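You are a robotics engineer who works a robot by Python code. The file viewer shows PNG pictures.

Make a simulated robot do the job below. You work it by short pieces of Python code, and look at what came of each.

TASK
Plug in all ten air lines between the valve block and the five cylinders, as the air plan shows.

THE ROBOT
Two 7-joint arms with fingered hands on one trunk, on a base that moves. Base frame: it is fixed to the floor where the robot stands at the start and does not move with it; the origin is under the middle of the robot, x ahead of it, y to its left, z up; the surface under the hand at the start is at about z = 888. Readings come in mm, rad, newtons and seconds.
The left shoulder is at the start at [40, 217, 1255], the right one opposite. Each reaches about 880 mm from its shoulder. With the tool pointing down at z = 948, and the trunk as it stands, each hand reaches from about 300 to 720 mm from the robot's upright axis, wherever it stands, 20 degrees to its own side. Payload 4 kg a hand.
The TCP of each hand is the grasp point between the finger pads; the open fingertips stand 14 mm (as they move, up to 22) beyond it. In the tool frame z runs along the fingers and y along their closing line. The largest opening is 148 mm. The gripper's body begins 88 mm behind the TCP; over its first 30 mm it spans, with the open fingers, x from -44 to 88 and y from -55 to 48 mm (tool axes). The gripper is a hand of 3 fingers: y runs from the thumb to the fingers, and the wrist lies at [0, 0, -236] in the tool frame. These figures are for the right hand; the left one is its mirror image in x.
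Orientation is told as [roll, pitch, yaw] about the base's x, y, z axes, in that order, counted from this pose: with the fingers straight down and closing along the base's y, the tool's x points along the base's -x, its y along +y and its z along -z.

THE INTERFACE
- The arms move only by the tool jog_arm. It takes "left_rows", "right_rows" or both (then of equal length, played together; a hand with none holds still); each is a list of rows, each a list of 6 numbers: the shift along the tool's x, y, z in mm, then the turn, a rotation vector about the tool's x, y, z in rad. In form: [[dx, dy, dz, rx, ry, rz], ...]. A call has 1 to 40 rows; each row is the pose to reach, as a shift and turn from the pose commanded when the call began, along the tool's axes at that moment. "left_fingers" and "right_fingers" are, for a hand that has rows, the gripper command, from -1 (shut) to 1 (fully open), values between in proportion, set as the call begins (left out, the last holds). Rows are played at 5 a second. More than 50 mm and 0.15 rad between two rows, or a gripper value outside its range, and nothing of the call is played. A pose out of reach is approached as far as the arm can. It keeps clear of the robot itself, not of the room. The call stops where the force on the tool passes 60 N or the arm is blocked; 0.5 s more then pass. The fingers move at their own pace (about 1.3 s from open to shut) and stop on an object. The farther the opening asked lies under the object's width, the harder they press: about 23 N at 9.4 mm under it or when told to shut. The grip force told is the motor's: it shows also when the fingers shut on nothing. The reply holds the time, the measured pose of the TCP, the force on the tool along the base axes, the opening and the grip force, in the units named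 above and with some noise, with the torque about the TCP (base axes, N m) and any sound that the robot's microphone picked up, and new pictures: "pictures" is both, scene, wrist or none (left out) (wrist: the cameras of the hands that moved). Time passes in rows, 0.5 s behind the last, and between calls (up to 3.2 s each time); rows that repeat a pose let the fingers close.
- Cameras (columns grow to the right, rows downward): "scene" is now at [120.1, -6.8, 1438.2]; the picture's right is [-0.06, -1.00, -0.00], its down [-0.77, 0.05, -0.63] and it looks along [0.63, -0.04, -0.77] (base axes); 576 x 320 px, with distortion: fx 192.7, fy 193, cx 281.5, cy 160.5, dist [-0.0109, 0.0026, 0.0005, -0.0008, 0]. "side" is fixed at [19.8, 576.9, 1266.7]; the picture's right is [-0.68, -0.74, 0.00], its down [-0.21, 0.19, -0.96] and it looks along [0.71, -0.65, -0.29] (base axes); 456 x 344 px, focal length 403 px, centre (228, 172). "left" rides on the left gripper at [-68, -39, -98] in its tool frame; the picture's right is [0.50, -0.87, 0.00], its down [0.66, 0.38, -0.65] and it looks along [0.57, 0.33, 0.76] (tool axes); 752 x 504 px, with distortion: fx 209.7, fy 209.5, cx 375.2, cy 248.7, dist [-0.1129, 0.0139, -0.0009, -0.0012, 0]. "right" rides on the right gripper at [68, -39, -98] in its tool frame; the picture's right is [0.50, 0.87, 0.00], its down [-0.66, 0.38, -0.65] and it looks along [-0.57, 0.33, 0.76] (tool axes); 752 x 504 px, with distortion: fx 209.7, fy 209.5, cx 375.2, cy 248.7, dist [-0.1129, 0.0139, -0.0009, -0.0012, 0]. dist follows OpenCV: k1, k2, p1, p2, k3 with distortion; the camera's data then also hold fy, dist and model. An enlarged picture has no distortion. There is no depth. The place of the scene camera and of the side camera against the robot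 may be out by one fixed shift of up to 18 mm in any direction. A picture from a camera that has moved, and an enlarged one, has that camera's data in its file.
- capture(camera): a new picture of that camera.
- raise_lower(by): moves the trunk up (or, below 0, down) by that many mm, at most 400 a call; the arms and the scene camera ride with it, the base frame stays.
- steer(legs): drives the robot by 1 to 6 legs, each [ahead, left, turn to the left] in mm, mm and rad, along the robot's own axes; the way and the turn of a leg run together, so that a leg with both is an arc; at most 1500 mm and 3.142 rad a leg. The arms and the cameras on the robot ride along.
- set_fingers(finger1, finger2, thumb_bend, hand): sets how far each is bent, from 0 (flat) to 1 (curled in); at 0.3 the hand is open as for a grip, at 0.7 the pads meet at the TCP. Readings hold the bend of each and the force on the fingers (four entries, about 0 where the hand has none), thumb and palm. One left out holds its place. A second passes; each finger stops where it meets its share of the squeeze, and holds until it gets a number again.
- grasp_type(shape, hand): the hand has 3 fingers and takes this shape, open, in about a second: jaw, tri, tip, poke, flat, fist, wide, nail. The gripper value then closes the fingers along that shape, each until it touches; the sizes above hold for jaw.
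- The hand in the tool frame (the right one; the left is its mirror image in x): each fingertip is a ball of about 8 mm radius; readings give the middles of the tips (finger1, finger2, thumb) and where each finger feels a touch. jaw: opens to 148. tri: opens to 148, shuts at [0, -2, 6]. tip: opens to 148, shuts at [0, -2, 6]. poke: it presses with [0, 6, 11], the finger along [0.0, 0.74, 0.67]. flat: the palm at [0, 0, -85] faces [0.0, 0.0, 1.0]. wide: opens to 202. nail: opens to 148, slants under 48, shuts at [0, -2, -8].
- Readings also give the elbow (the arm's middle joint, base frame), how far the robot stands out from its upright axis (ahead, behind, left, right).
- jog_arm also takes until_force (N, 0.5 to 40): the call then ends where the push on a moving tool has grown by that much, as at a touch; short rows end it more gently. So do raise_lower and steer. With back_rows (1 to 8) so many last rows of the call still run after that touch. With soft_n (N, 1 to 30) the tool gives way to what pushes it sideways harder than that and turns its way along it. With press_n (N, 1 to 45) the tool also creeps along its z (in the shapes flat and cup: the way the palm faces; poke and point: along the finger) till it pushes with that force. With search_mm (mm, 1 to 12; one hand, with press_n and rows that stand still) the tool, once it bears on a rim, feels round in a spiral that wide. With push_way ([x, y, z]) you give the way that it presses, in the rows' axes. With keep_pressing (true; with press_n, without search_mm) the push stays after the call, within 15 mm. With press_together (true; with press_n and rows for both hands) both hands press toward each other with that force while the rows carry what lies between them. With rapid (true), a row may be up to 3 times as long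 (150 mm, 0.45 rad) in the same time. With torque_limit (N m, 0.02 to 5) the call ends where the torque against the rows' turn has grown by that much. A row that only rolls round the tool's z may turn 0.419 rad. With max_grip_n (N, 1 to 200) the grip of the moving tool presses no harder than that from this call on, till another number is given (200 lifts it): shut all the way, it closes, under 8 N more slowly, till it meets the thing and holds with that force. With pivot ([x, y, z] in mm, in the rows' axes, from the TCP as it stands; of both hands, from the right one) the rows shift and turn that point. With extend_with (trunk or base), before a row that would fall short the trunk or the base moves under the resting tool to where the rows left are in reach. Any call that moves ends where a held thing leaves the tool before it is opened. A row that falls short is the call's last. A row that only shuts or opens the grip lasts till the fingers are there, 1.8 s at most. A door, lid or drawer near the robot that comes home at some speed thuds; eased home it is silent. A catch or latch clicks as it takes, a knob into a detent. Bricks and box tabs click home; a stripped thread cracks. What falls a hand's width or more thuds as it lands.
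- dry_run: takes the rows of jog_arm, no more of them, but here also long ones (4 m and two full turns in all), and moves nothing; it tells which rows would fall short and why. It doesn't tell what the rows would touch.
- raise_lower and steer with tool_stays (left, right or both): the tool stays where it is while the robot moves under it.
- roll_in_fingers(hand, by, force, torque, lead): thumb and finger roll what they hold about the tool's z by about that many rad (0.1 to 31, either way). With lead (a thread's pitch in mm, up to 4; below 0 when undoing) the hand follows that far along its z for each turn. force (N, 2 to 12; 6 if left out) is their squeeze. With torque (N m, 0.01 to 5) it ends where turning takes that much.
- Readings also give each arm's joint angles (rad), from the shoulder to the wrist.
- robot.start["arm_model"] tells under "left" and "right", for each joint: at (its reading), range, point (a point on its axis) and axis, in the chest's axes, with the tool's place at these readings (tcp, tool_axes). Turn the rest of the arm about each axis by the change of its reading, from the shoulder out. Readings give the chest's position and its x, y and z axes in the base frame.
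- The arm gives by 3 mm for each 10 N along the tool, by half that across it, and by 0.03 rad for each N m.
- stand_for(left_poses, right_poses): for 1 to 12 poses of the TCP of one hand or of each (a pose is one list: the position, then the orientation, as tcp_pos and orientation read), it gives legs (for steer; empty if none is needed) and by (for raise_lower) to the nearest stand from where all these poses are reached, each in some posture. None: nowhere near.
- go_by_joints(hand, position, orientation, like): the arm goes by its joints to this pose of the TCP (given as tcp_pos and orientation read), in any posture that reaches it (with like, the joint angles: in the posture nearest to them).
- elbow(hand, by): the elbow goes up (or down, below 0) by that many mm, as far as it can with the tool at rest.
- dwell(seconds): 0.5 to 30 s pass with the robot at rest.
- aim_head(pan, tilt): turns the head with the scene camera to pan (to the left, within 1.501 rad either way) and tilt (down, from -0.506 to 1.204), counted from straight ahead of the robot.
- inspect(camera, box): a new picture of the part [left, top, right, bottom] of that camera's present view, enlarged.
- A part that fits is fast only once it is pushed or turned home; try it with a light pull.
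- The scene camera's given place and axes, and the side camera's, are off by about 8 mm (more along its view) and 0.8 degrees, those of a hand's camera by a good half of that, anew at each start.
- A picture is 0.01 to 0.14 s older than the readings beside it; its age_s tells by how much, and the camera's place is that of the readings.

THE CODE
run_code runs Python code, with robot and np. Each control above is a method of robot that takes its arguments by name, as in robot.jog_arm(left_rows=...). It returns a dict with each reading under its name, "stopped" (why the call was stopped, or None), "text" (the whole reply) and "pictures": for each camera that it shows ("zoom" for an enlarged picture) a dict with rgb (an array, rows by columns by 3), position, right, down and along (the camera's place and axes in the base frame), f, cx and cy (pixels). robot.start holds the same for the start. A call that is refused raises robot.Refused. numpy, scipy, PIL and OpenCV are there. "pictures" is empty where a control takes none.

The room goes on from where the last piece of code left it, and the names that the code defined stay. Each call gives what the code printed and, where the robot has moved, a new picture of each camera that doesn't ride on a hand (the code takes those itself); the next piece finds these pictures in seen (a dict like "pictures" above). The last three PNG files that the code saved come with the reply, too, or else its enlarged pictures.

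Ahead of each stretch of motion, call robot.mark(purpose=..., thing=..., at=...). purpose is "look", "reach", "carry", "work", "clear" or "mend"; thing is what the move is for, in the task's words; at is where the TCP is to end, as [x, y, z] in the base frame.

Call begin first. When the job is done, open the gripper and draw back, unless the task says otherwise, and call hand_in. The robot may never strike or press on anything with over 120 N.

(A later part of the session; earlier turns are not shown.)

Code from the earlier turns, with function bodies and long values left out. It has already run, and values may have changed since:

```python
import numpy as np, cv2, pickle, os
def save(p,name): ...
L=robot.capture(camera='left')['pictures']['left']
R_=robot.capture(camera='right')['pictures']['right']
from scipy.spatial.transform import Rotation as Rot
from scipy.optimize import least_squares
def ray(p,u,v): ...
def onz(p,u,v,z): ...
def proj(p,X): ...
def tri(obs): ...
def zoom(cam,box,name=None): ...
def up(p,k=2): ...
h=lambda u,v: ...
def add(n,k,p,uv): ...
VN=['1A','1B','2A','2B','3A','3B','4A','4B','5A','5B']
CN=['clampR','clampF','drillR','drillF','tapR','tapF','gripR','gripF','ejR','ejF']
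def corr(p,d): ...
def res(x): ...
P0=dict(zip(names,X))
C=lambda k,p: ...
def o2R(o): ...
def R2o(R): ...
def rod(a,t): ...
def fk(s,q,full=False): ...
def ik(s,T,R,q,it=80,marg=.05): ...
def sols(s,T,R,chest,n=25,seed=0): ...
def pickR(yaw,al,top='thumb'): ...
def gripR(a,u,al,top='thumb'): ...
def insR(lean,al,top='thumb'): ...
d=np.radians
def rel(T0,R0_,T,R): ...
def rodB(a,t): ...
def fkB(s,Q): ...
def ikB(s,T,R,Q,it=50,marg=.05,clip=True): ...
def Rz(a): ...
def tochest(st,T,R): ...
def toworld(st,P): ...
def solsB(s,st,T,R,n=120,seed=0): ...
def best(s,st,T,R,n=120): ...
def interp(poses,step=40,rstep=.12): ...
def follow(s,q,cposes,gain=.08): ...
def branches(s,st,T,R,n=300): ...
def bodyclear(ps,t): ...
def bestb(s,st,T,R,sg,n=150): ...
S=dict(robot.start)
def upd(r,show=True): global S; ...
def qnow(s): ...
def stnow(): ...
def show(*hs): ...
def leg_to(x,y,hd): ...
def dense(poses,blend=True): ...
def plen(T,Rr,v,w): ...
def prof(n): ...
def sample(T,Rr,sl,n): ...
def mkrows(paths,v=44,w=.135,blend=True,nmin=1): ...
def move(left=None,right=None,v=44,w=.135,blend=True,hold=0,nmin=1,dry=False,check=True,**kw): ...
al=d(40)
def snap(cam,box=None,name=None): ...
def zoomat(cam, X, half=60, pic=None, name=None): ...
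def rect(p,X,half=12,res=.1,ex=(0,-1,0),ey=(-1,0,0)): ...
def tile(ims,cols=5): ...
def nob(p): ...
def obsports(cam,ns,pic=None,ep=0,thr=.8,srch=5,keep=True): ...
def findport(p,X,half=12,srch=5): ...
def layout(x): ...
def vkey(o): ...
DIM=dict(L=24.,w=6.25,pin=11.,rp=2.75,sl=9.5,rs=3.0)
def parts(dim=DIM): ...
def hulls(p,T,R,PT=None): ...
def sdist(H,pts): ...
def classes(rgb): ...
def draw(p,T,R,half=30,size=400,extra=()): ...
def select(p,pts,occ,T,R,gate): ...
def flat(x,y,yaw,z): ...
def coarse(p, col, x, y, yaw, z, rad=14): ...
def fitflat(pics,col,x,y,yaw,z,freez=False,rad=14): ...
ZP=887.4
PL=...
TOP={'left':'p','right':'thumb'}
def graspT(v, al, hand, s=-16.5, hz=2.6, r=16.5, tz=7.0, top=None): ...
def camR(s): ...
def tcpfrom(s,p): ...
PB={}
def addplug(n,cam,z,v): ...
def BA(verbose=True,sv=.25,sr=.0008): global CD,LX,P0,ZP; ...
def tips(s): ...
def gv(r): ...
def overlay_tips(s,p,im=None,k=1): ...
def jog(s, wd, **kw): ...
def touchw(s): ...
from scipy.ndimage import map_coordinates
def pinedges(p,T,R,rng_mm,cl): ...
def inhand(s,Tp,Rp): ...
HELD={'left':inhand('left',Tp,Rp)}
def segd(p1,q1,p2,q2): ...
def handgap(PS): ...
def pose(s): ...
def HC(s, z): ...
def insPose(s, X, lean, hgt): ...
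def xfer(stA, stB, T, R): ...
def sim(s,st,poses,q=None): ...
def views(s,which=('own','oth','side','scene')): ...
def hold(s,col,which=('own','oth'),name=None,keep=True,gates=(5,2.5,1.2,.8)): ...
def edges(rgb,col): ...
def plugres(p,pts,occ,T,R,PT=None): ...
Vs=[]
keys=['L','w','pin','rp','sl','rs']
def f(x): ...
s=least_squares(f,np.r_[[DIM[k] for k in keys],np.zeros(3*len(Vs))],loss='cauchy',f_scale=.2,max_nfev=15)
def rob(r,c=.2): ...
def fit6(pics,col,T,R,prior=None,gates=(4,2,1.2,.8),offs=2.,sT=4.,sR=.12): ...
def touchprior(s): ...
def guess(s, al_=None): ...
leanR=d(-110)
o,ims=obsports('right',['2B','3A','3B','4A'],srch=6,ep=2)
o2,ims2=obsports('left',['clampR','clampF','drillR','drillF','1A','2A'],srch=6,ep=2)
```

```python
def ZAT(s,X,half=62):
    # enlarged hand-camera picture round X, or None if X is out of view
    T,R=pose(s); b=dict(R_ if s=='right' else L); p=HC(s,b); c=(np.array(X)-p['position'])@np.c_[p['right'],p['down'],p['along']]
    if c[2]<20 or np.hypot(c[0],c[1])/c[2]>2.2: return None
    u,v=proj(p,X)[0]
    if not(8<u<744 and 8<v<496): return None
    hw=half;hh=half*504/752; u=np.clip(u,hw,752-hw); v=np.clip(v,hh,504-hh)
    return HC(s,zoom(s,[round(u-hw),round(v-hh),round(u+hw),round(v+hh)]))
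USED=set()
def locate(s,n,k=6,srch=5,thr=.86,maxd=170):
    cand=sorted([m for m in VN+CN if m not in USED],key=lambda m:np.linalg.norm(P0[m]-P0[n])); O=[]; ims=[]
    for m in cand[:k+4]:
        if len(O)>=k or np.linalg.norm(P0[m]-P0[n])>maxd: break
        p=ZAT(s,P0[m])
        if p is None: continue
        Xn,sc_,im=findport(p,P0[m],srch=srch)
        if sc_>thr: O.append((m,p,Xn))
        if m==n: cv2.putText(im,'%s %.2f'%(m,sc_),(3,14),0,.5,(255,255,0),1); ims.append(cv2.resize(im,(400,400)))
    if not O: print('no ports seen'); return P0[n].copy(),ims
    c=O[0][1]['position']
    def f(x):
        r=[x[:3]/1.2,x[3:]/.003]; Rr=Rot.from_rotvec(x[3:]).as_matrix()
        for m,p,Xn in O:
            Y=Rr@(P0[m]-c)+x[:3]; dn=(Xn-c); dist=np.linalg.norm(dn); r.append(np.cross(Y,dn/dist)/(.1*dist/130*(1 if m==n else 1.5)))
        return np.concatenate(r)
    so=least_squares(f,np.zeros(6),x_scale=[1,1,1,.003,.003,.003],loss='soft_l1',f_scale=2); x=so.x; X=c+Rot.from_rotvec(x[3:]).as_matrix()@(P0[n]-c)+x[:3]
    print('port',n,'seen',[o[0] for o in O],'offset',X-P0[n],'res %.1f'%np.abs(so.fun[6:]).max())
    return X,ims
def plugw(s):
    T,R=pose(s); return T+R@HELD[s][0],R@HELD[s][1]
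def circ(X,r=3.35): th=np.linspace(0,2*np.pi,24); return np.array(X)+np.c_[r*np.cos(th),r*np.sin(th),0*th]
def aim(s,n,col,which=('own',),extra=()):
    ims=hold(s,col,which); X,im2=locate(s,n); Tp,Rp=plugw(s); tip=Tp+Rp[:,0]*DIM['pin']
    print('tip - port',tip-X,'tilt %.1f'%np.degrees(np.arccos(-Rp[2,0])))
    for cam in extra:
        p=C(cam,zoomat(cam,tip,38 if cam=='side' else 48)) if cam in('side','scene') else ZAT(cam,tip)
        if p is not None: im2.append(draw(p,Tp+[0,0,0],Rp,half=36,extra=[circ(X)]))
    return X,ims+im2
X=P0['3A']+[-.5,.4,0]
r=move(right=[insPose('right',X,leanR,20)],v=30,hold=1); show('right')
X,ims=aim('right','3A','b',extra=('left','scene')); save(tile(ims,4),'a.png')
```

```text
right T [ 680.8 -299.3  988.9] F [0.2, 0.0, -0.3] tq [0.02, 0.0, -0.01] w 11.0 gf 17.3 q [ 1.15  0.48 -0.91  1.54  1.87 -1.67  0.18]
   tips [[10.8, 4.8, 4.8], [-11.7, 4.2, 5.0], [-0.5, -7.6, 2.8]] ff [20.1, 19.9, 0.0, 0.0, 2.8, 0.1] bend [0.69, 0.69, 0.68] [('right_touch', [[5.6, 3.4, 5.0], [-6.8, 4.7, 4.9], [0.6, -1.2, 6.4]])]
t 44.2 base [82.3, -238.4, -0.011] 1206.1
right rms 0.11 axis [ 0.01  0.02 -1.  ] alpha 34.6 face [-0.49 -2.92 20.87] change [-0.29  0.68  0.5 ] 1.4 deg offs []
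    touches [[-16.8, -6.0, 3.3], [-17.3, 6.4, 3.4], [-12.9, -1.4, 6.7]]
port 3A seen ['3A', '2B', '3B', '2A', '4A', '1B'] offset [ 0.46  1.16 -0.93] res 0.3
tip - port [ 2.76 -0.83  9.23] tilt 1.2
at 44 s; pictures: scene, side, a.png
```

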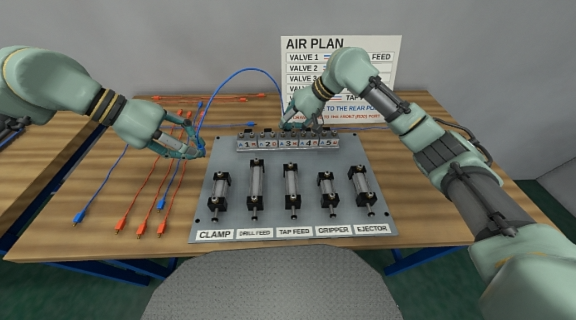

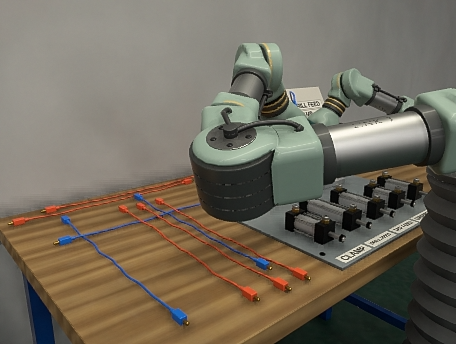

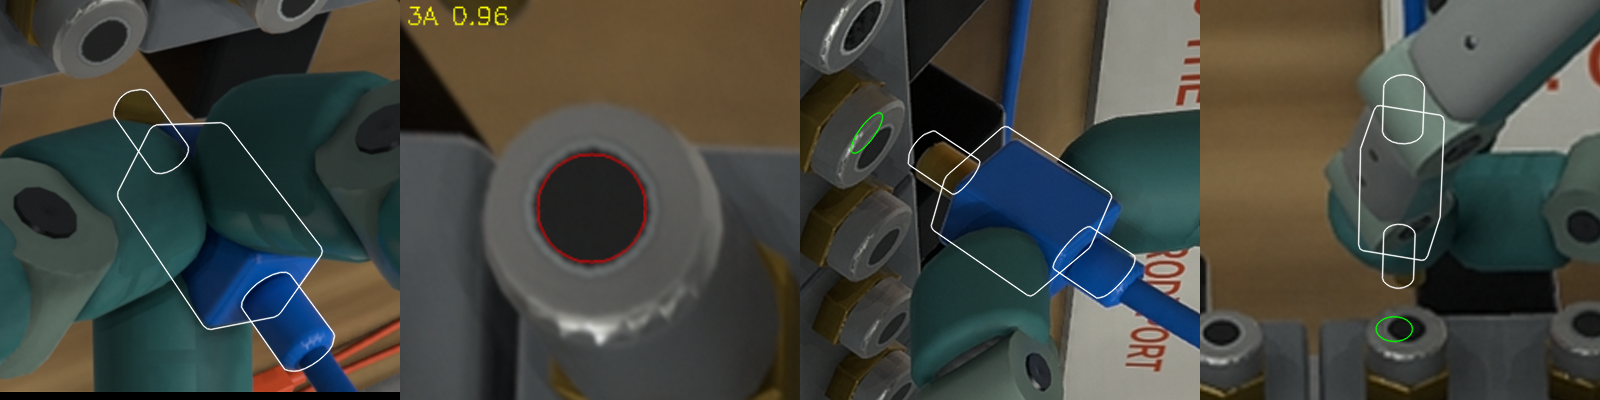

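```python
robot.mark(purpose='work',thing='first blue line into valve 3 port A',at=[float(x) for x in insPose('right',X,leanR,0)[0]])
r=move(right=[insPose('right',X,leanR,DIM['pin']+2.5)],v=6,hold=1,check=False); show('right')
X,ims=aim('right','3A','b',extra=('left','scene')); save(tile(ims,4),'a.png')
```

```text
right T [ 676.9 -298.1  983. ] F [-0.4, 0.6, -0.6] tq [0.01, 0.03, 0.01] w 11.1 gf 16.8 q [ 1.14  0.47 -0.92  1.54  1.87 -1.67  0.2 ]
   tips [[10.8, 4.8, 4.8], [-11.7, 4.2, 5.0], [-0.5, -7.6, 2.8]] ff [19.1, 19.2, 0.0, 0.0, 2.6, 0.0] bend [0.69, 0.69, 0.68] [('right_touch', [[6.1, 4.2, 4.9], [-7.1, 4.2, 5.4], [-0.2, -1.3, 5.8]])]
t 45.1 base [82.3, -238.4, -0.011] 1206.1
right rms 0.18 axis [ 0.    0.01 -1.  ] alpha 34.4 face [-0.32 -2.96 20.66] change [ 0.17 -0.03 -0.21] 0.3 deg offs []
    touches [[-17.2, -6.2, 2.3], [-16.5, 7.0, 3.4], [-13.2, -0.5, 7.0]]
port 3A seen ['2B', '3B', '2A', '4A', '1B', '4B'] offset [-0.62  0.7  -0.64] res 0.5
tip - port [-0.82  0.43  2.55] tilt 0.3
at 45 s; pictures: scene, side, a.png
```

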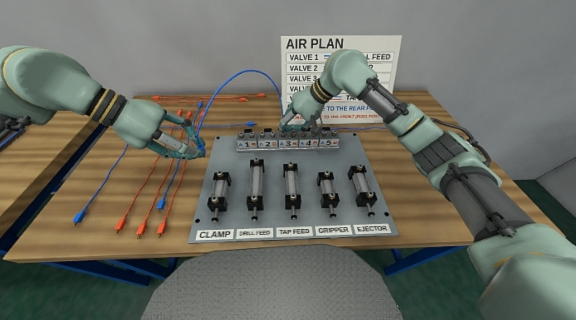

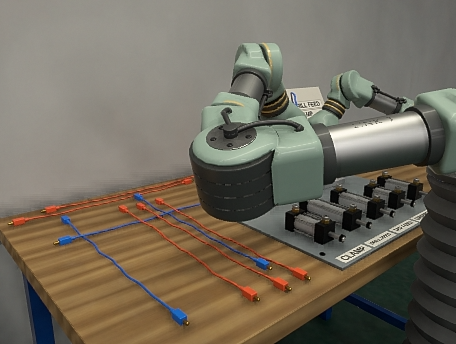

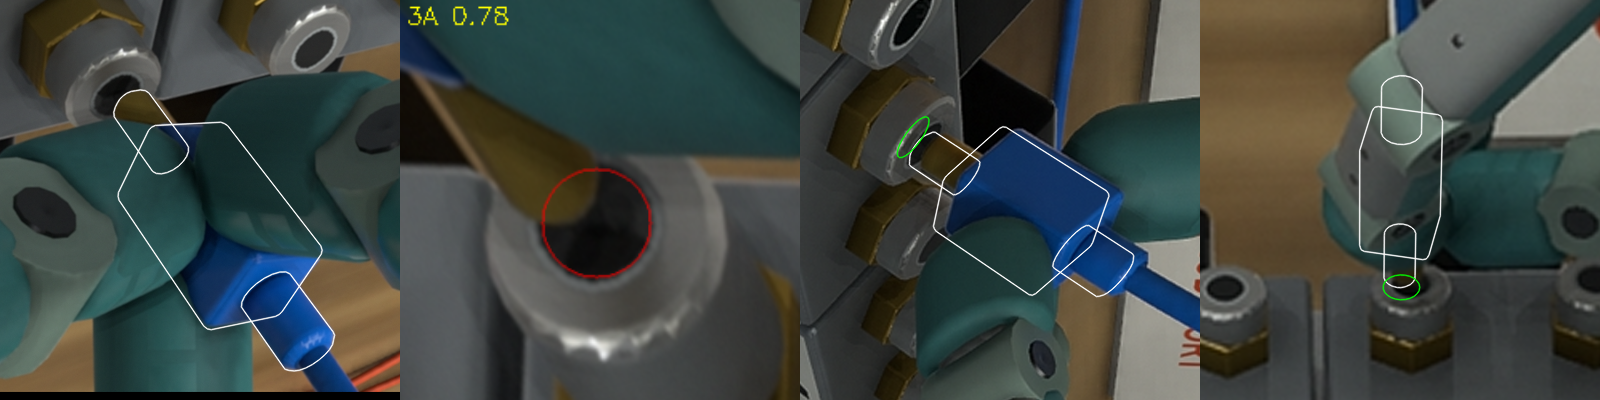

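```python
r=jog('right',[[.65,-.35,-z_] for z_ in (.7,2.5,4.5,6.5,8.5,10.5,12.5,14.5)],until_force=7); show('right')
print([ (k,r[k]) for k in r if k not in S0keys] if 'S0keys' in globals() else [k for k in r if k not in robot.start])
print(r['text'].splitlines()[-2:])
USED.add('3A')
X,ims=aim('right','3A','b',extra=('left','scene')); save(tile(ims,3),'a.png')
```

```text
STOPPED: stopped in row 8 (right hand): the force on the tool changed by as much as was asked; the commanded pose now lies on the row's line, as far along as the tool got
right T [ 676.5 -298.   974.9] F [0.2, -0.9, 2.4] tq [-0.01, 0.0, 0.0] w 10.8 gf 18.0 q [ 1.13  0.47 -0.92  1.54  1.85 -1.66  0.18]
   tips [[10.0, 4.2, 4.3], [-11.7, 4.2, 5.0], [0.2, -5.2, 3.6]] ff [20.6, 20.9, 0.0, 0.0, 3.1, 0.0] bend [0.69, 0.69, 0.68] [('right_touch', [[5.7, 3.8, 4.1], [-8.6, 3.8, 4.8], [-0.1, -1.9, 5.9]])]
t 47.3 base [82.3, -238.4, -0.011] 1206.1
['left_touch', 'right_touch', "right joints allow a turn about the tool's z of", 'stopped in row 8 (right hand)']
['head pan, tilt: [-0.065, 0.88]', "stopped in row 8 (right hand): the force on the tool changed by as much as was asked; the commanded pose now lies on the row's line, as far along as the tool got"]
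right rms 0.24 axis [ 0.03  0.02 -1.  ] alpha 33.2 face [-0.68 -2.28 20.62] change [-0.36  0.68 -0.04] 1.7 deg offs []
    touches [[-17.5, -6.5, 2.1], [-16.1, 7.2, 6.1], [-12.5, -2.4, 7.4]]
port 3A seen ['2A', '1B', '4B', 'drillR', '5A', '1A'] offset [-1.04  1.08 -0.36] res 0.4
tip - port [ 0.39  0.43 -5.27] tilt 2.1
at 47 s; pictures: scene, side, a.png
```

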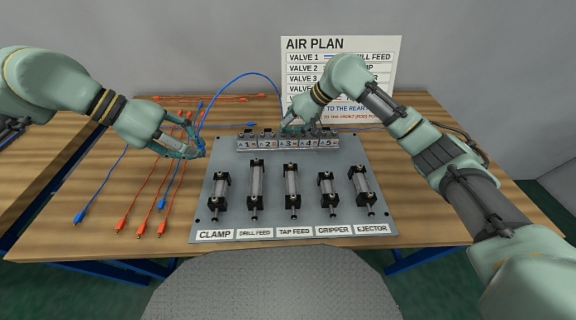

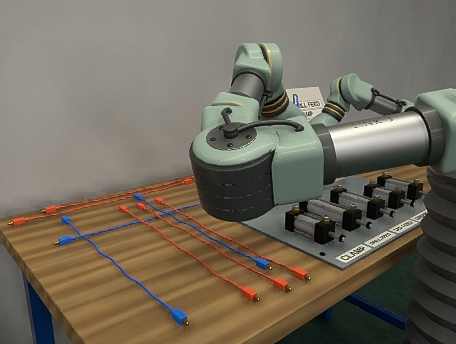

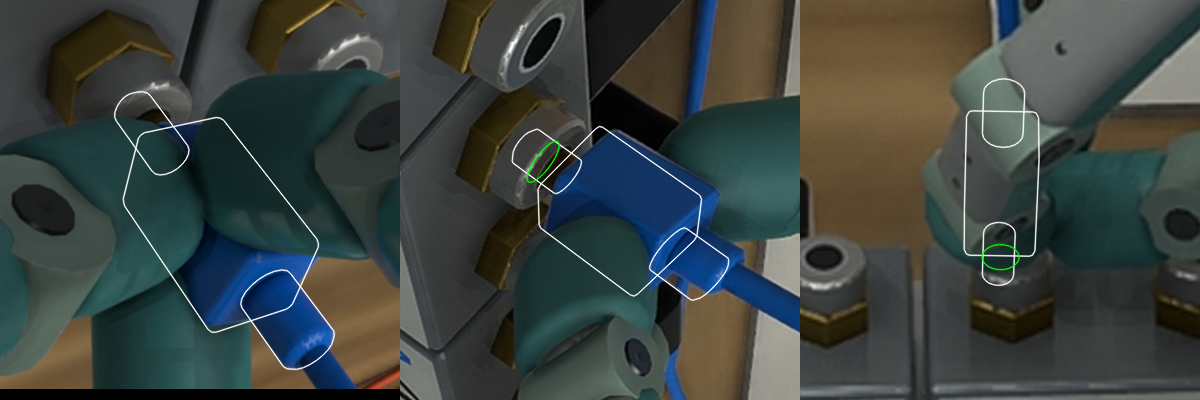

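```python
BASEK=set(robot.start)|{'left_touch','right_touch','pictures'}
def extra(r): 
    e=[(k,r[k]) for k in r if k not in BASEK and 'joints allow' not in k and not k.startswith('stopped')]
    if e: print('EXTRA',e)
r=jog('right',[[0,0,-z_] for z_ in (2,4,6,8,9.5,9.5,9.5)],until_force=18); show('right'); extra(r)
Hk=HELD['right']
X,ims=aim('right','3A','b',which=('own','oth'),extra=('scene',)); save(tile(ims,3),'a.png')
```

```text
right T [ 676.2 -297.9  971.8] F [0.2, -2.2, 11.2] tq [0.07, -0.02, 0.01] w 12.1 gf 20.3 q [ 1.11  0.47 -0.92  1.54  1.84 -1.65  0.17]
   tips [[10.0, 4.2, 4.3], [-11.1, 4.5, 4.1], [-0.8, -6.6, 1.8]] ff [22.3, 22.5, 0.1, 0.1, 1.7, 0.0] bend [0.69, 0.68, 0.68] [('right_touch', [[6.0, 5.6, 4.3], [-7.9, 4.9, 3.7], [0.3, -0.8, 6.1]])]
t 49.4 base [82.3, -238.4, -0.011] 1206.0
EXTRA [('left_mean force', [-0.08, 0.18, -0.26]), ('right_mean force', [-0.34, -1.78, 11.61])]
right rms 0.16 axis [ 0.   -0.01 -1.  ] alpha 35.8 face [-0.63 -1.79 19.51] change [ 0.05  0.49 -1.11] 2.9 deg offs [ 0.43 -1.29  1.99]
    touches [[-16.9, -6.6, 1.7], [-16.5, 6.9, 5.2], [-11.5, -1.9, 6.8]]
port 3A seen ['2A', '1B', '4B', 'drillR', '5A', '1A'] offset [ 0.16  1.45 -0.77] res 0.4
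tip - port [-0.39 -0.11 -6.9 ] tilt 0.6
at 49 s; pictures: scene, side, a.png
```

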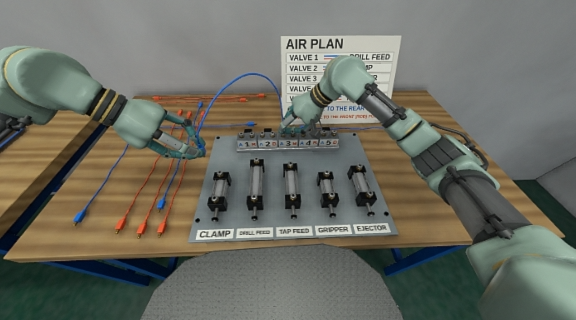

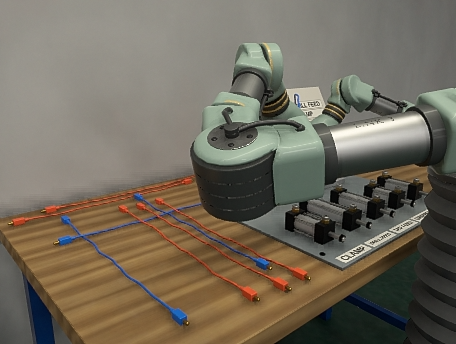

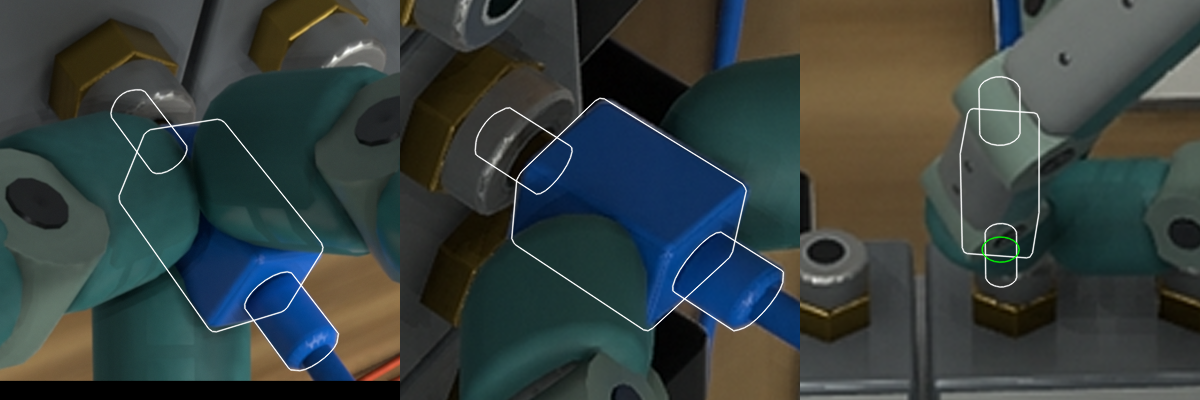

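```python
r=jog('right',[[0,0.2,-z_] for z_ in (2,4,6,6,6)],until_force=14); show('right'); extra(r)
X,ims=aim('right','3A','b',which=('own','oth'),extra=()); save(tile(ims,2),'a.png')
```

```text
heard snap
right T [ 676.7 -298.5  966.4] F [0.2, -3.1, 13.6] tq [0.11, -0.04, 0.0] w 11.9 gf 20.9 q [ 1.11  0.47 -0.92  1.54  1.83 -1.64  0.16]
   tips [[10.6, 4.4, 4.2], [-11.1, 4.5, 4.1], [-0.8, -6.6, 1.8]] ff [24.6, 25.3, 0.1, 0.0, 3.5, 0.1] bend [0.69, 0.69, 0.68] [('right_touch', [[6.8, 5.2, 3.8], [-7.2, 4.8, 3.6], [0.3, -1.3, 5.8]])]
t 50.9 base [82.3, -238.4, -0.011] 1206.0
EXTRA [('left_mean force', [-0.11, 0.16, -0.22]), ('right_mean force', [0.27, -2.67, 13.5]), ('heard', 'snap')]
right rms 0.14 axis [ 0.01 -0.01 -1.  ] alpha 35.5 face [-0.45 -2.04 18.38] change [ 0.18 -0.26 -1.13] 0.5 deg offs [ 1.44 -1.41  1.75]
    touches [[-16.3, -6.8, 1.8], [-15.8, 7.0, 3.7], [-10.7, -1.0, 6.6]]
port 3A seen ['2A', '1B', '4B', 'drillR', '5A', '1A'] offset [-0.04  1.53 -0.92] res 0.4
tip - port [ -0.97  -1.11 -10.47] tilt 0.8
at 51 s; pictures: scene, side, a.png
```

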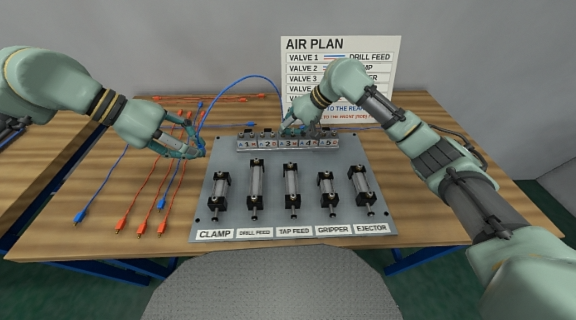

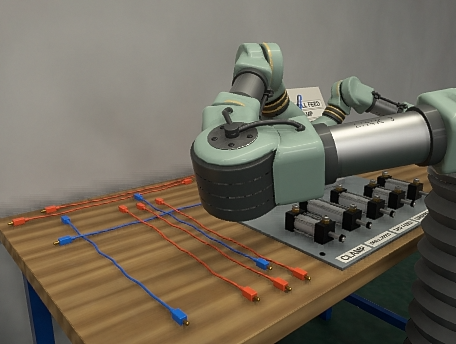

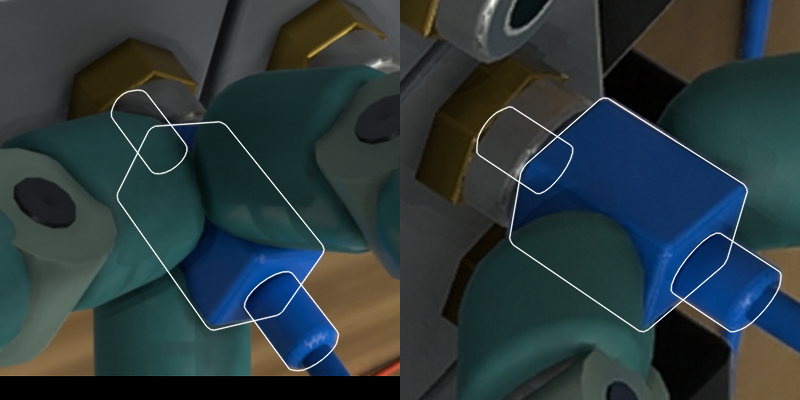

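```python
r=jog('right',[[0,-.5,6],[0,-1,12],[0,-1,14],[0,-1,14]]); show('right'); extra(r)
X,ims=aim('right','3A','b',which=('own','oth'),extra=())
robot.mark(purpose='clear',thing='first blue line at valve 3 port A',at=[650,-380,1070])
r=upd(robot.set_fingers(hand='right',finger1=.645,finger2=.645)); show('right'); extra(r)
save(tile(ims,2),'a.png')
```

```text
right T [ 676.5 -298.   970. ] F [-1.4, -0.1, -7.6] tq [-0.03, 0.04, -0.01] w 11.9 gf 19.2 q [ 1.12  0.47 -0.93  1.54  1.84 -1.66  0.18]
   tips [[11.0, 2.0, 3.8], [-12.4, 4.8, 4.2], [-0.1, -6.8, 3.4]] ff [20.1, 19.4, 0.0, 0.0, 3.0, 0.0] bend [0.69, 0.69, 0.68] [('right_touch', [[5.7, 4.5, 3.8], [-6.3, 3.9, 4.0], [-0.7, -1.7, 7.0]])]
t 52.3 base [82.3, -238.4, -0.011] 1206.8
right rms 0.13 axis [-0.01 -0.05 -1.  ] alpha 37.2 face [-0.92 -4.03 20.19] change [-0.47 -1.99  1.81] 1.7 deg offs [ 1.18 -0.99  2.43]
    touches [[-18.4, -6.0, 3.1], [-17.5, 6.0, 3.5], [-11.9, 0.2, 6.1]]
port 3A seen ['2A', '1B', '4B', 'drillR', '5A', '1A'] offset [-1.03  1.39  0.11] res 0.4
tip - port [ -0.62  -1.38 -10.62] tilt 2.7
right T [ 678.1 -298.1  973.7] F [-0.3, -0.4, 0.0] tq [0.0, -0.04, 0.03] w 9.4 gf 0.1 q [ 1.13  0.47 -0.93  1.54  1.85 -1.66  0.18]
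   tips [[19.6, 7.8, 3.6], [-19.8, 7.4, 3.7], [-0.4, -7.8, 4.3]] ff [0.0, 0.0, 0.0, 0.0, 0.7, 0.0] bend [0.64, 0.64, 0.68] [('right_touch', [None, None, [-0.2, -2.9, 7.9]])]
t 53.4 base [82.3, -238.4, -0.011] 1205.7
EXTRA [('left_mean force', [0.08, -0.04, -0.09]), ('right_mean force', [-0.44, -0.7, -2.32])]
at 53 s; pictures: scene, side, a.png
```

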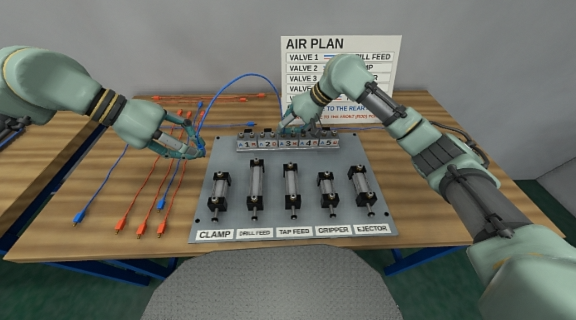

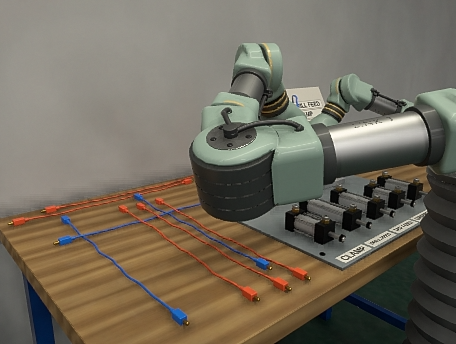

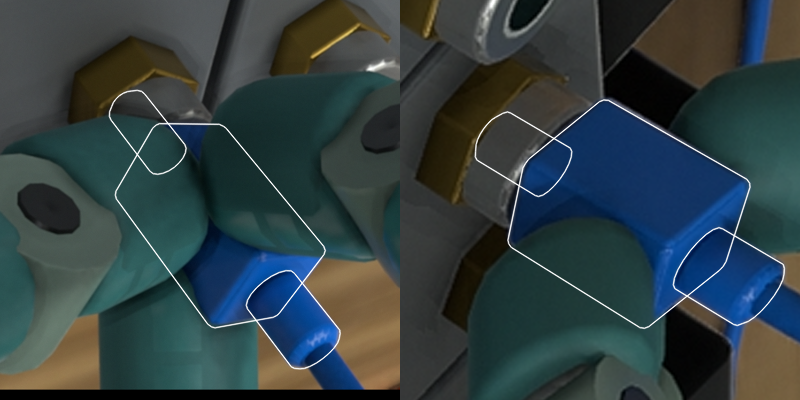

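```python
del HELD['right']
T,R=pose('right'); A=stnow(); leanL=d(105)
stP=(100,40,d(17),A[3])
parkR=xfer(A,stP,np.array([770,20,1215.]),pickR(0,al)); print(parkR[0])
hl=insPose('left',P0['gripR'],leanL,21); TL_,RL_=pose('left')
path=dict(right=[(T-R[:,2]*70,R),(T-R[:,2]*70+[10,-40,70],R),parkR],left=[(TL_+[0,-60,0],RL_),(hl[0]+[0,30,50],hl[1]),hl])
rows,PS=mkrows(path); print(handgap(PS)); q,mm,w=sim('right',A,[pose('right')]+path['right']); print(q,mm,w,toworld(A,fk('right',q,True)[2][[3,5]]))
robot.mark(purpose='carry',thing='first blue line, to the rear port of the gripper cylinder',at=[float(x) for x in insPose('left',P0['gripR'],leanL,0)[0]])
r=move(**path,hold=2); show(); print(S['right_elbow'])
X,ims=aim('left','gripR','b',extra=('right','scene')); save(tile(ims,4),'a.png')
```

```text
[ 714.77 -460.39 1215.  ]
[277. 271. 271. 279. 280. 273. 268. 263. 259. 256. 254. 253. 253. 253. 255. 257. 258. 261. 264. 266. 267.]
[ 1.68  0.58 -1.21  1.78  1.68 -2.27 -1.07] 0.53 0.0 [[ 432.95 -636.87 1254.51]
 [ 542.65 -405.58 1366.42]]
left T [ 515.6 -388.5  982.4] F [-0.8, -1.1, 0.1] tq [-0.02, 0.01, -0.03] w 10.9 gf 8.4 q [ 1.17  0.21 -1.24  1.97 -2.53  1.49  0.97]
   tips [[-14.7, 9.1, 5.6], [9.1, 10.1, 5.4], [0.6, -11.9, 7.3]] ff [0.1, 8.1, 0.1, 0.0, 8.2, 0.0] bend [0.65, 0.67, 0.69] [('left_touch', [None, [6.9, 5.1, 6.7], [2.4, -7.3, 7.0]])]
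right T [ 714.6 -458.3 1214.4] F [-0.8, 0.6, 0.1] tq [-0.01, 0.0, 0.01] w 8.8 gf 0.0 q [ 1.6   0.56 -1.06  1.82  1.74 -2.46 -0.99]
   tips [[16.9, 9.0, 5.9], [-16.5, 9.9, 6.4], [0.9, -8.6, 2.5]] ff [0.0, 0.1, 0.0, 0.0, 0.0, 0.0] bend [0.64, 0.64, 0.68] []
t 58.9 base [82.3, -238.4, -0.011] 1206.8
[441.6, -629.0, 1231.9]
left rms 0.09 axis [ 0.    0.04 -1.  ] alpha 42.9 face [-3.07  3.29 21.95] change [-0.66 -0.07 -0.47] 2.1 deg offs []
    touches [[-16.6, 6.8, 3.5], [-17.6, -6.3, 4.0]]
port gripR seen ['gripR', 'gripF', 'tapF', '5B'] offset [-0.99 -0.07  1.51] res 0.5
tip - port [-0.27  2.49  8.05] tilt 2.0
at 59 s; pictures: scene, side, a.png
```

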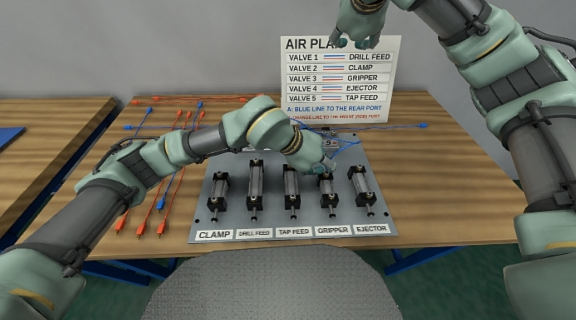

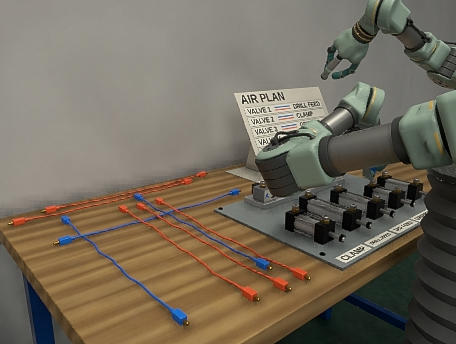

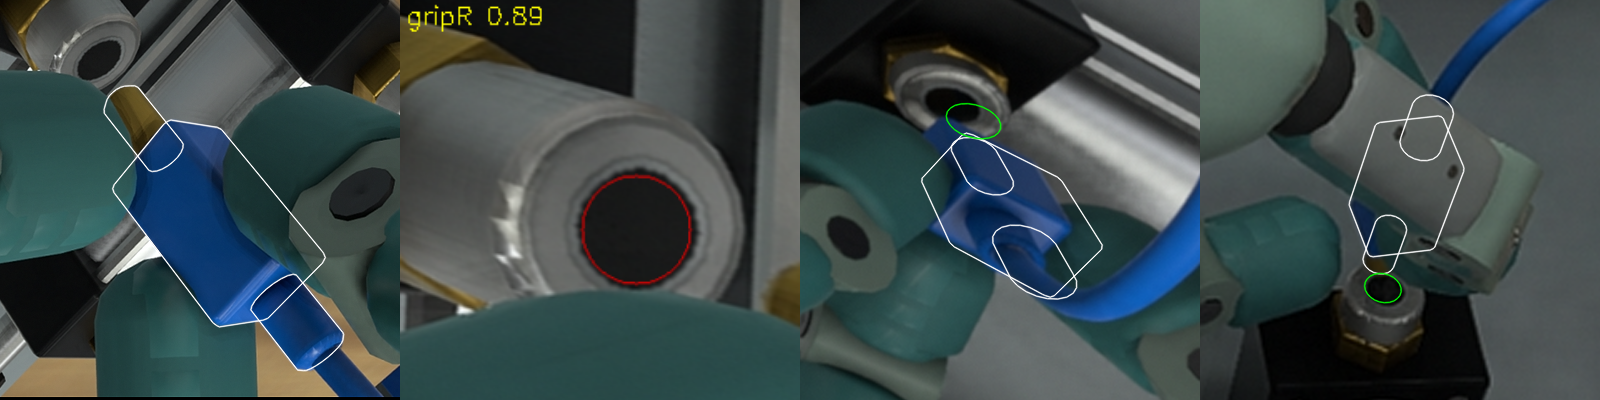

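```python
def pushrows(s,X,lean,hs):
    return [[float(x) for x in rel(*pose(s),*insPose(s,X,lean,h_+DIM['pin']))] for h_ in hs]
robot.mark(purpose='work',thing='first blue line into the rear port of the gripper cylinder',at=[float(x) for x in insPose('left',X,leanL,0)[0]])
r=upd(robot.jog_arm(left_rows=pushrows('left',X,leanL,[6,3.5,1,-1.5,-4,-6]),until_force=6)); show('left'); extra(r)
USED.add('gripR')
X,ims=aim('left','gripR','b',extra=('scene',)); save(tile(ims,2),'a.png')
```

```text
left T [ 517.6 -390.5  970.3] F [0.0, 0.7, 4.4] tq [-0.01, 0.04, 0.01] w 11.2 gf 9.6 q [ 1.11  0.23 -1.23  1.97 -2.56  1.44  0.99]
   tips [[-14.7, 9.1, 5.6], [9.7, 9.0, 5.8], [-0.6, -13.4, 7.2]] ff [0.0, 9.6, 0.0, 0.1, 8.9, 0.0] bend [0.65, 0.67, 0.69] [('left_touch', [None, [8.3, 3.9, 7.4], [1.7, -7.9, 6.3]])]
t 60.6 base [82.3, -238.4, -0.011] 1206.8
left rms 0.08 axis [-0.06 -0.02 -1.  ] alpha 42.8 face [-2.25  3.42 21.3 ] change [ 0.82  0.13 -0.65] 3.9 deg offs []
    touches [[-16.0, 6.7, 1.9], [-17.4, -6.5, 4.6]]
port gripR seen ['gripF', 'tapF', '5B'] offset [-0.17  0.02  1.23] res 0.3
tip - port [-0.17 -0.38 -3.09] tilt 3.9
at 61 s; pictures: scene, side, a.png
```

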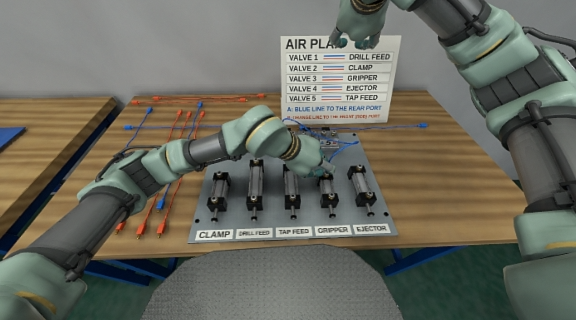

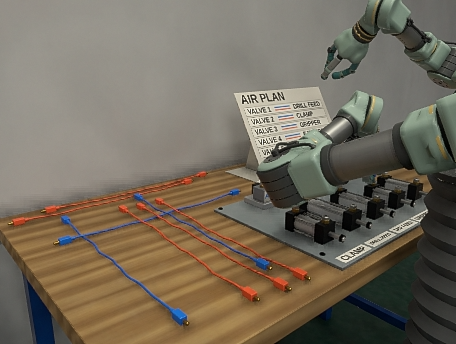

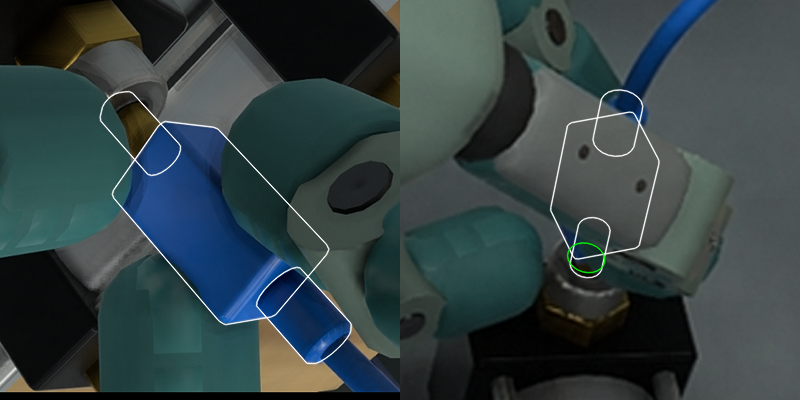

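```python
r=jog('left',[[0,0,-1.5]]*2,left_fingers=-.95); show('left'); extra(r)
X,ims=aim('left','gripR','b',extra=('scene',)); save(tile(ims,2),'a.png')
```

```text
left T [ 518.1 -389.6  967.6] F [0.1, 1.6, 0.1] tq [0.05, 0.07, 0.0] w 8.3 gf 7.8 q [ 1.11  0.23 -1.24  1.97 -2.56  1.44  0.99]
   tips [[-5.9, 3.7, 2.0], [9.7, 9.0, 5.8], [-0.2, -9.9, 6.0]] ff [6.6, 10.0, 0.1, 0.1, 10.1, 0.0] bend [0.72, 0.67, 0.68] [('left_touch', [[-1.1, 6.1, 11.0], [7.6, 4.8, 6.4], [1.9, -6.4, 4.9]])]
t 61.6 base [82.3, -238.4, -0.011] 1206.8
left rms 0.15 axis [-0.01 -0.04 -1.  ] alpha 40.7 face [-0.37  2.77 18.92] change [ 1.87 -0.65 -2.38] 3.5 deg offs []
    touches [[-4.6, 3.5, 6.4], [-13.4, 6.1, 2.8], [-14.8, -6.3, 5.2]]
port gripR seen ['tapR', 'tapF'] offset [-0.7  -0.68  2.19] res 0.2
tip - port [ 0.37  0.84 -2.94] tilt 2.3
at 62 s; pictures: scene, side, a.png
```

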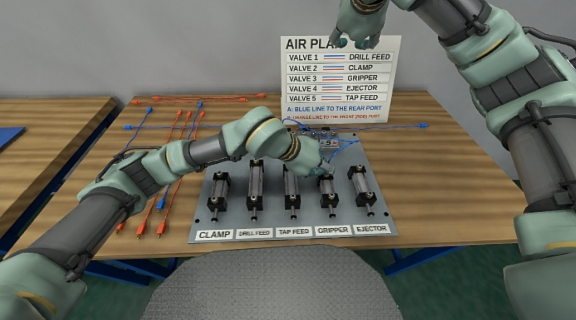

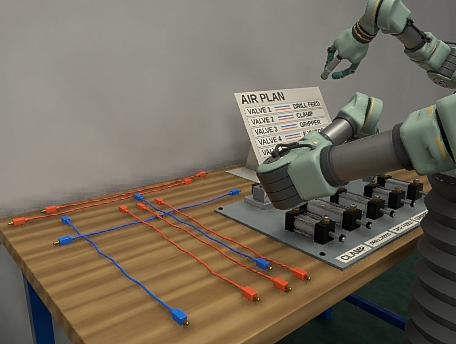

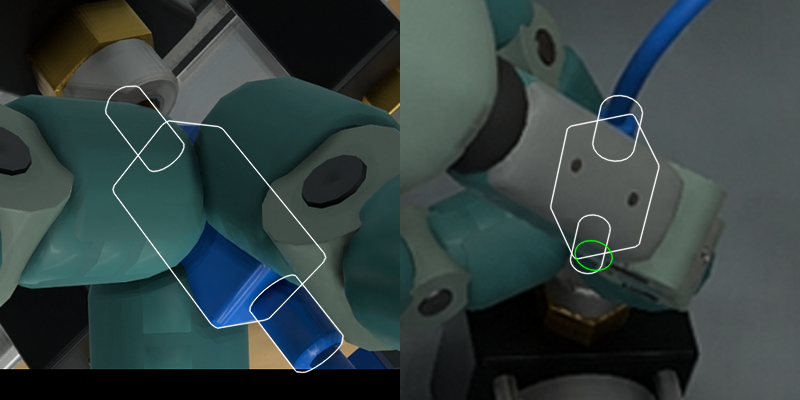

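```python
r=jog('left',[[0,0,-z_] for z_ in (3,6,9,12,15,17.5,17.5,17.5)],until_force=22); show('left'); extra(r)
X,ims=aim('left','gripR','b',extra=('scene','right')); save(tile(ims,3),'a.png')
```

```text
heard snap
left T [ 517.4 -388.1  955.3] F [-3.4, 4.4, 12.9] tq [-0.04, 0.01, -0.04] w 7.4 gf 11.0 q [ 1.08  0.23 -1.24  1.97 -2.57  1.41  0.97]
   tips [[-2.5, 1.1, 0.4], [10.8, 9.3, 5.6], [0.0, -9.2, 6.5]] ff [10.4, 12.9, 0.1, 0.1, 9.6, 0.1] bend [0.73, 0.67, 0.69] [('left_touch', [[1.3, 3.5, 9.3], [8.9, 4.9, 7.3], [1.2, -6.5, 6.5]])]
t 64.0 base [82.3, -238.4, -0.011] 1207.2
EXTRA [('left_mean force', [-3.37, 4.05, 12.38]), ('right_mean force', [-0.08, 0.08, -0.11]), ('heard', 'snap')]
left rms 0.21 axis [ 0.   -0.02 -1.  ] alpha 42.2 face [ 2.12  1.   16.98] change [ 2.49 -1.77 -1.94] 1.7 deg offs []
    touches [[-4.5, 2.3, 6.4], [-10.0, 6.8, 2.8], [-9.5, -6.6, 5.7]]
port gripR seen ['gripF', 'tapR', 'tapF', '5B'] offset [0.05 0.63 0.86] res 0.5
tip - port [  0.68   0.65 -10.58] tilt 1.1
at 64 s; pictures: scene, side, a.png
```

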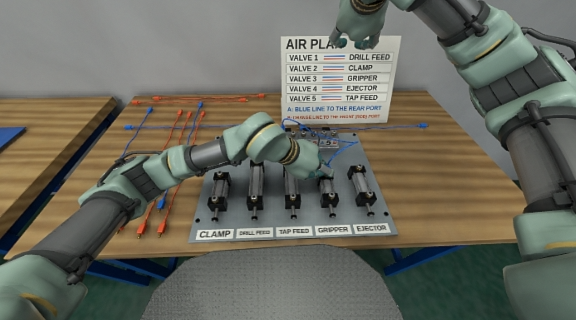

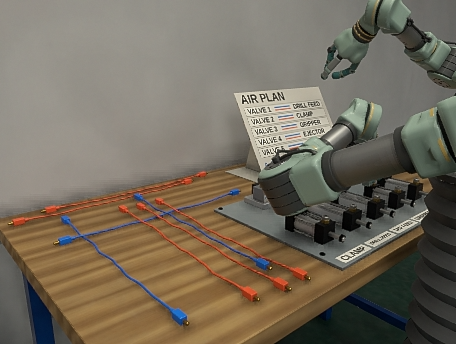

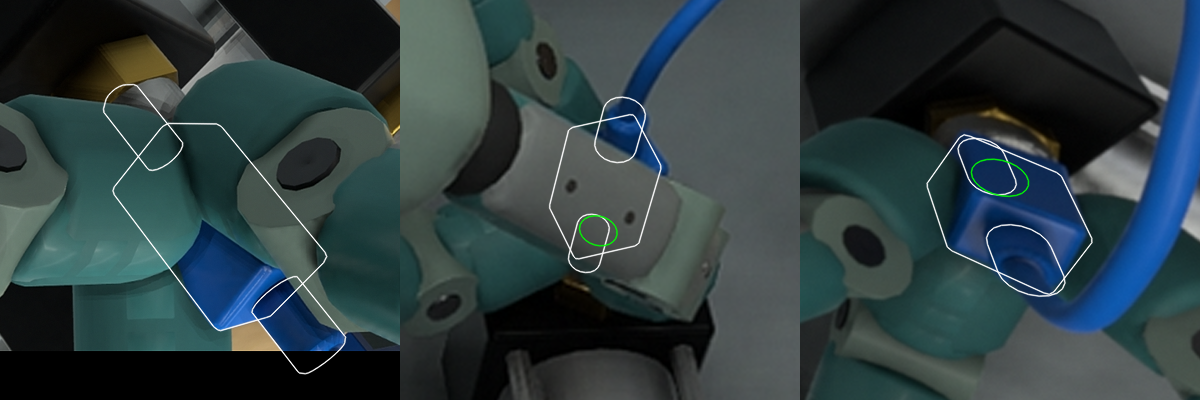

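```python
r=jog('left',[[.5,-1,5],[.7,-1.5,9],[.7,-1.5,9]]); show('left'); extra(r)
del HELD['left']
T,R=pose('left'); A=stnow(); stP=(100,35,d(16),A[3])
def pv(n,yaw): return np.array([P0[n][0]+12*np.cos(yaw),P0[n][1]+12*np.sin(yaw),yaw,ZP])
def grasp(s,v,s0=-17.):
    T,R=graspT(v,al,s,s=s0,tz=5.2,r=13.2,hz=3.5); T[2]=896.8; return T,R
vn=pv('L3n',3.09); Tn,Rn=grasp('left',vn)
park=xfer(A,stP,Tn+[10,10,150],Rn); print(park[0])
path=dict(left=[(T-R[:,2]*70,R),park])
print(sim('left',A,[pose('left')]+path['left']))
robot.mark(purpose='clear',thing='first blue line at the gripper cylinder',at=[float(x) for x in park[0]])
r=move(**path,left_fingers=gv(19.5)); show('left')
save(up(zoom('scene',[220,90,400,190])),'a.png')
```

```text
left T [ 518.9 -389.2  957.9] F [-1.8, 4.5, 2.1] tq [0.04, 0.07, -0.03] w 7.0 gf 9.4 q [ 1.09  0.23 -1.24  1.96 -2.57  1.43  0.98]
   tips [[-4.1, 3.6, 2.5], [9.9, 9.7, 6.5], [0.0, -9.2, 6.5]] ff [8.1, 11.0, 0.0, 0.0, 8.3, 0.1] bend [0.72, 0.67, 0.69] [('left_touch', [[0.6, 5.9, 10.3], [7.9, 5.6, 5.9], [2.2, -5.2, 6.0]])]
t 65.3 base [82.3, -238.4, -0.011] 1206.2
[ 449.8  -214.38 1046.8 ]
(array([ 1.72,  0.05, -1.88,  1.26, -1.68,  2.52,  0.92]), np.float64(0.34), np.float64(0.0))
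left T [ 448.5 -216.6 1045.3] F [-0.7, 0.1, -0.2] tq [-0.04, 0.02, -0.01] w 22.5 gf 0.0 q [ 1.67  0.07 -1.76  1.31 -1.78  2.57  0.98]
   tips [[-17.4, 8.6, 6.4], [16.9, 9.8, 6.0], [-0.8, -19.6, 5.8]] ff [0.0, 0.0, 0.0, 0.0, 0.0, 0.0] bend [0.64, 0.64, 0.64] []
t 70.0 base [82.3, -238.4, -0.011] 1207.9
at 70 s; pictures: scene, side, a.png
```

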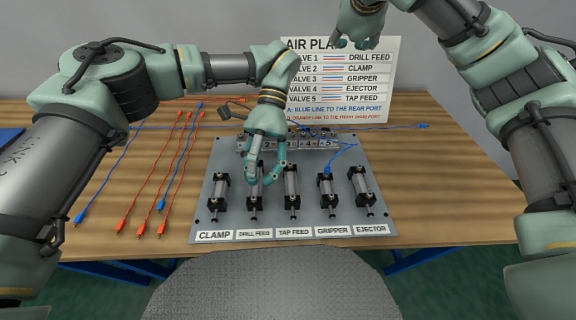

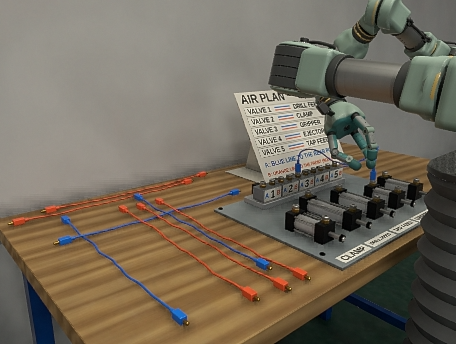

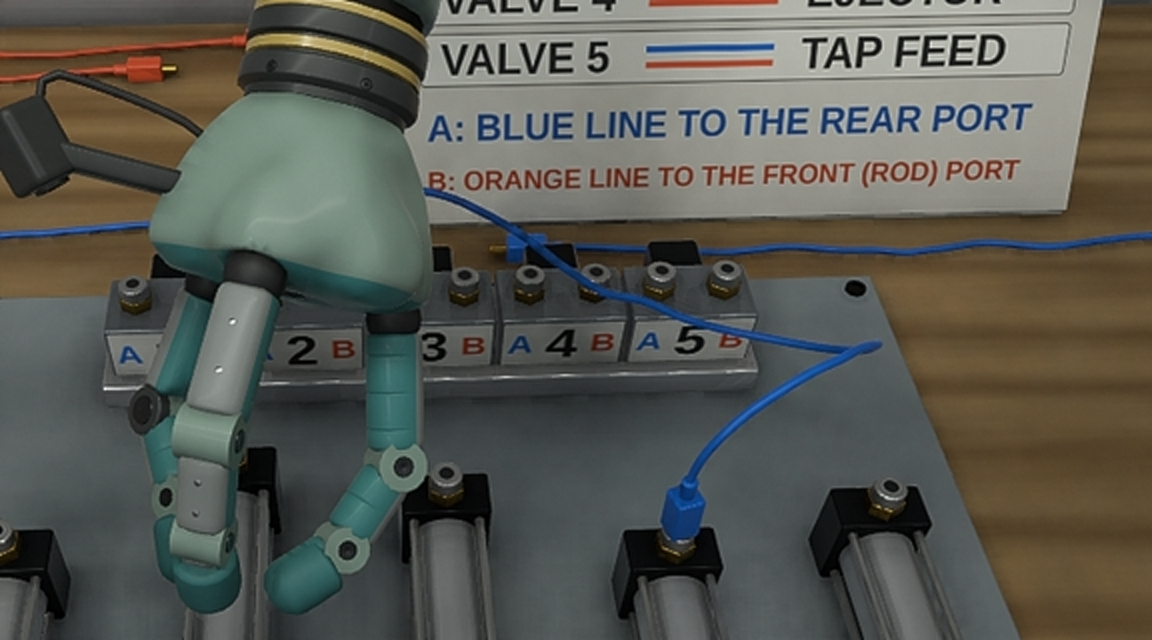

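```python
pr=snap('right'); z=zoomat('right',[620,-400,950],105,pr); save(up(z),'a.png'); zR=HC('right',z)
z=zoom('side',[280,130,410,228]); save(up(z),'b.png'); zS=C('side',z)
```

```text
at 70 s; pictures: a.png, b.png
```

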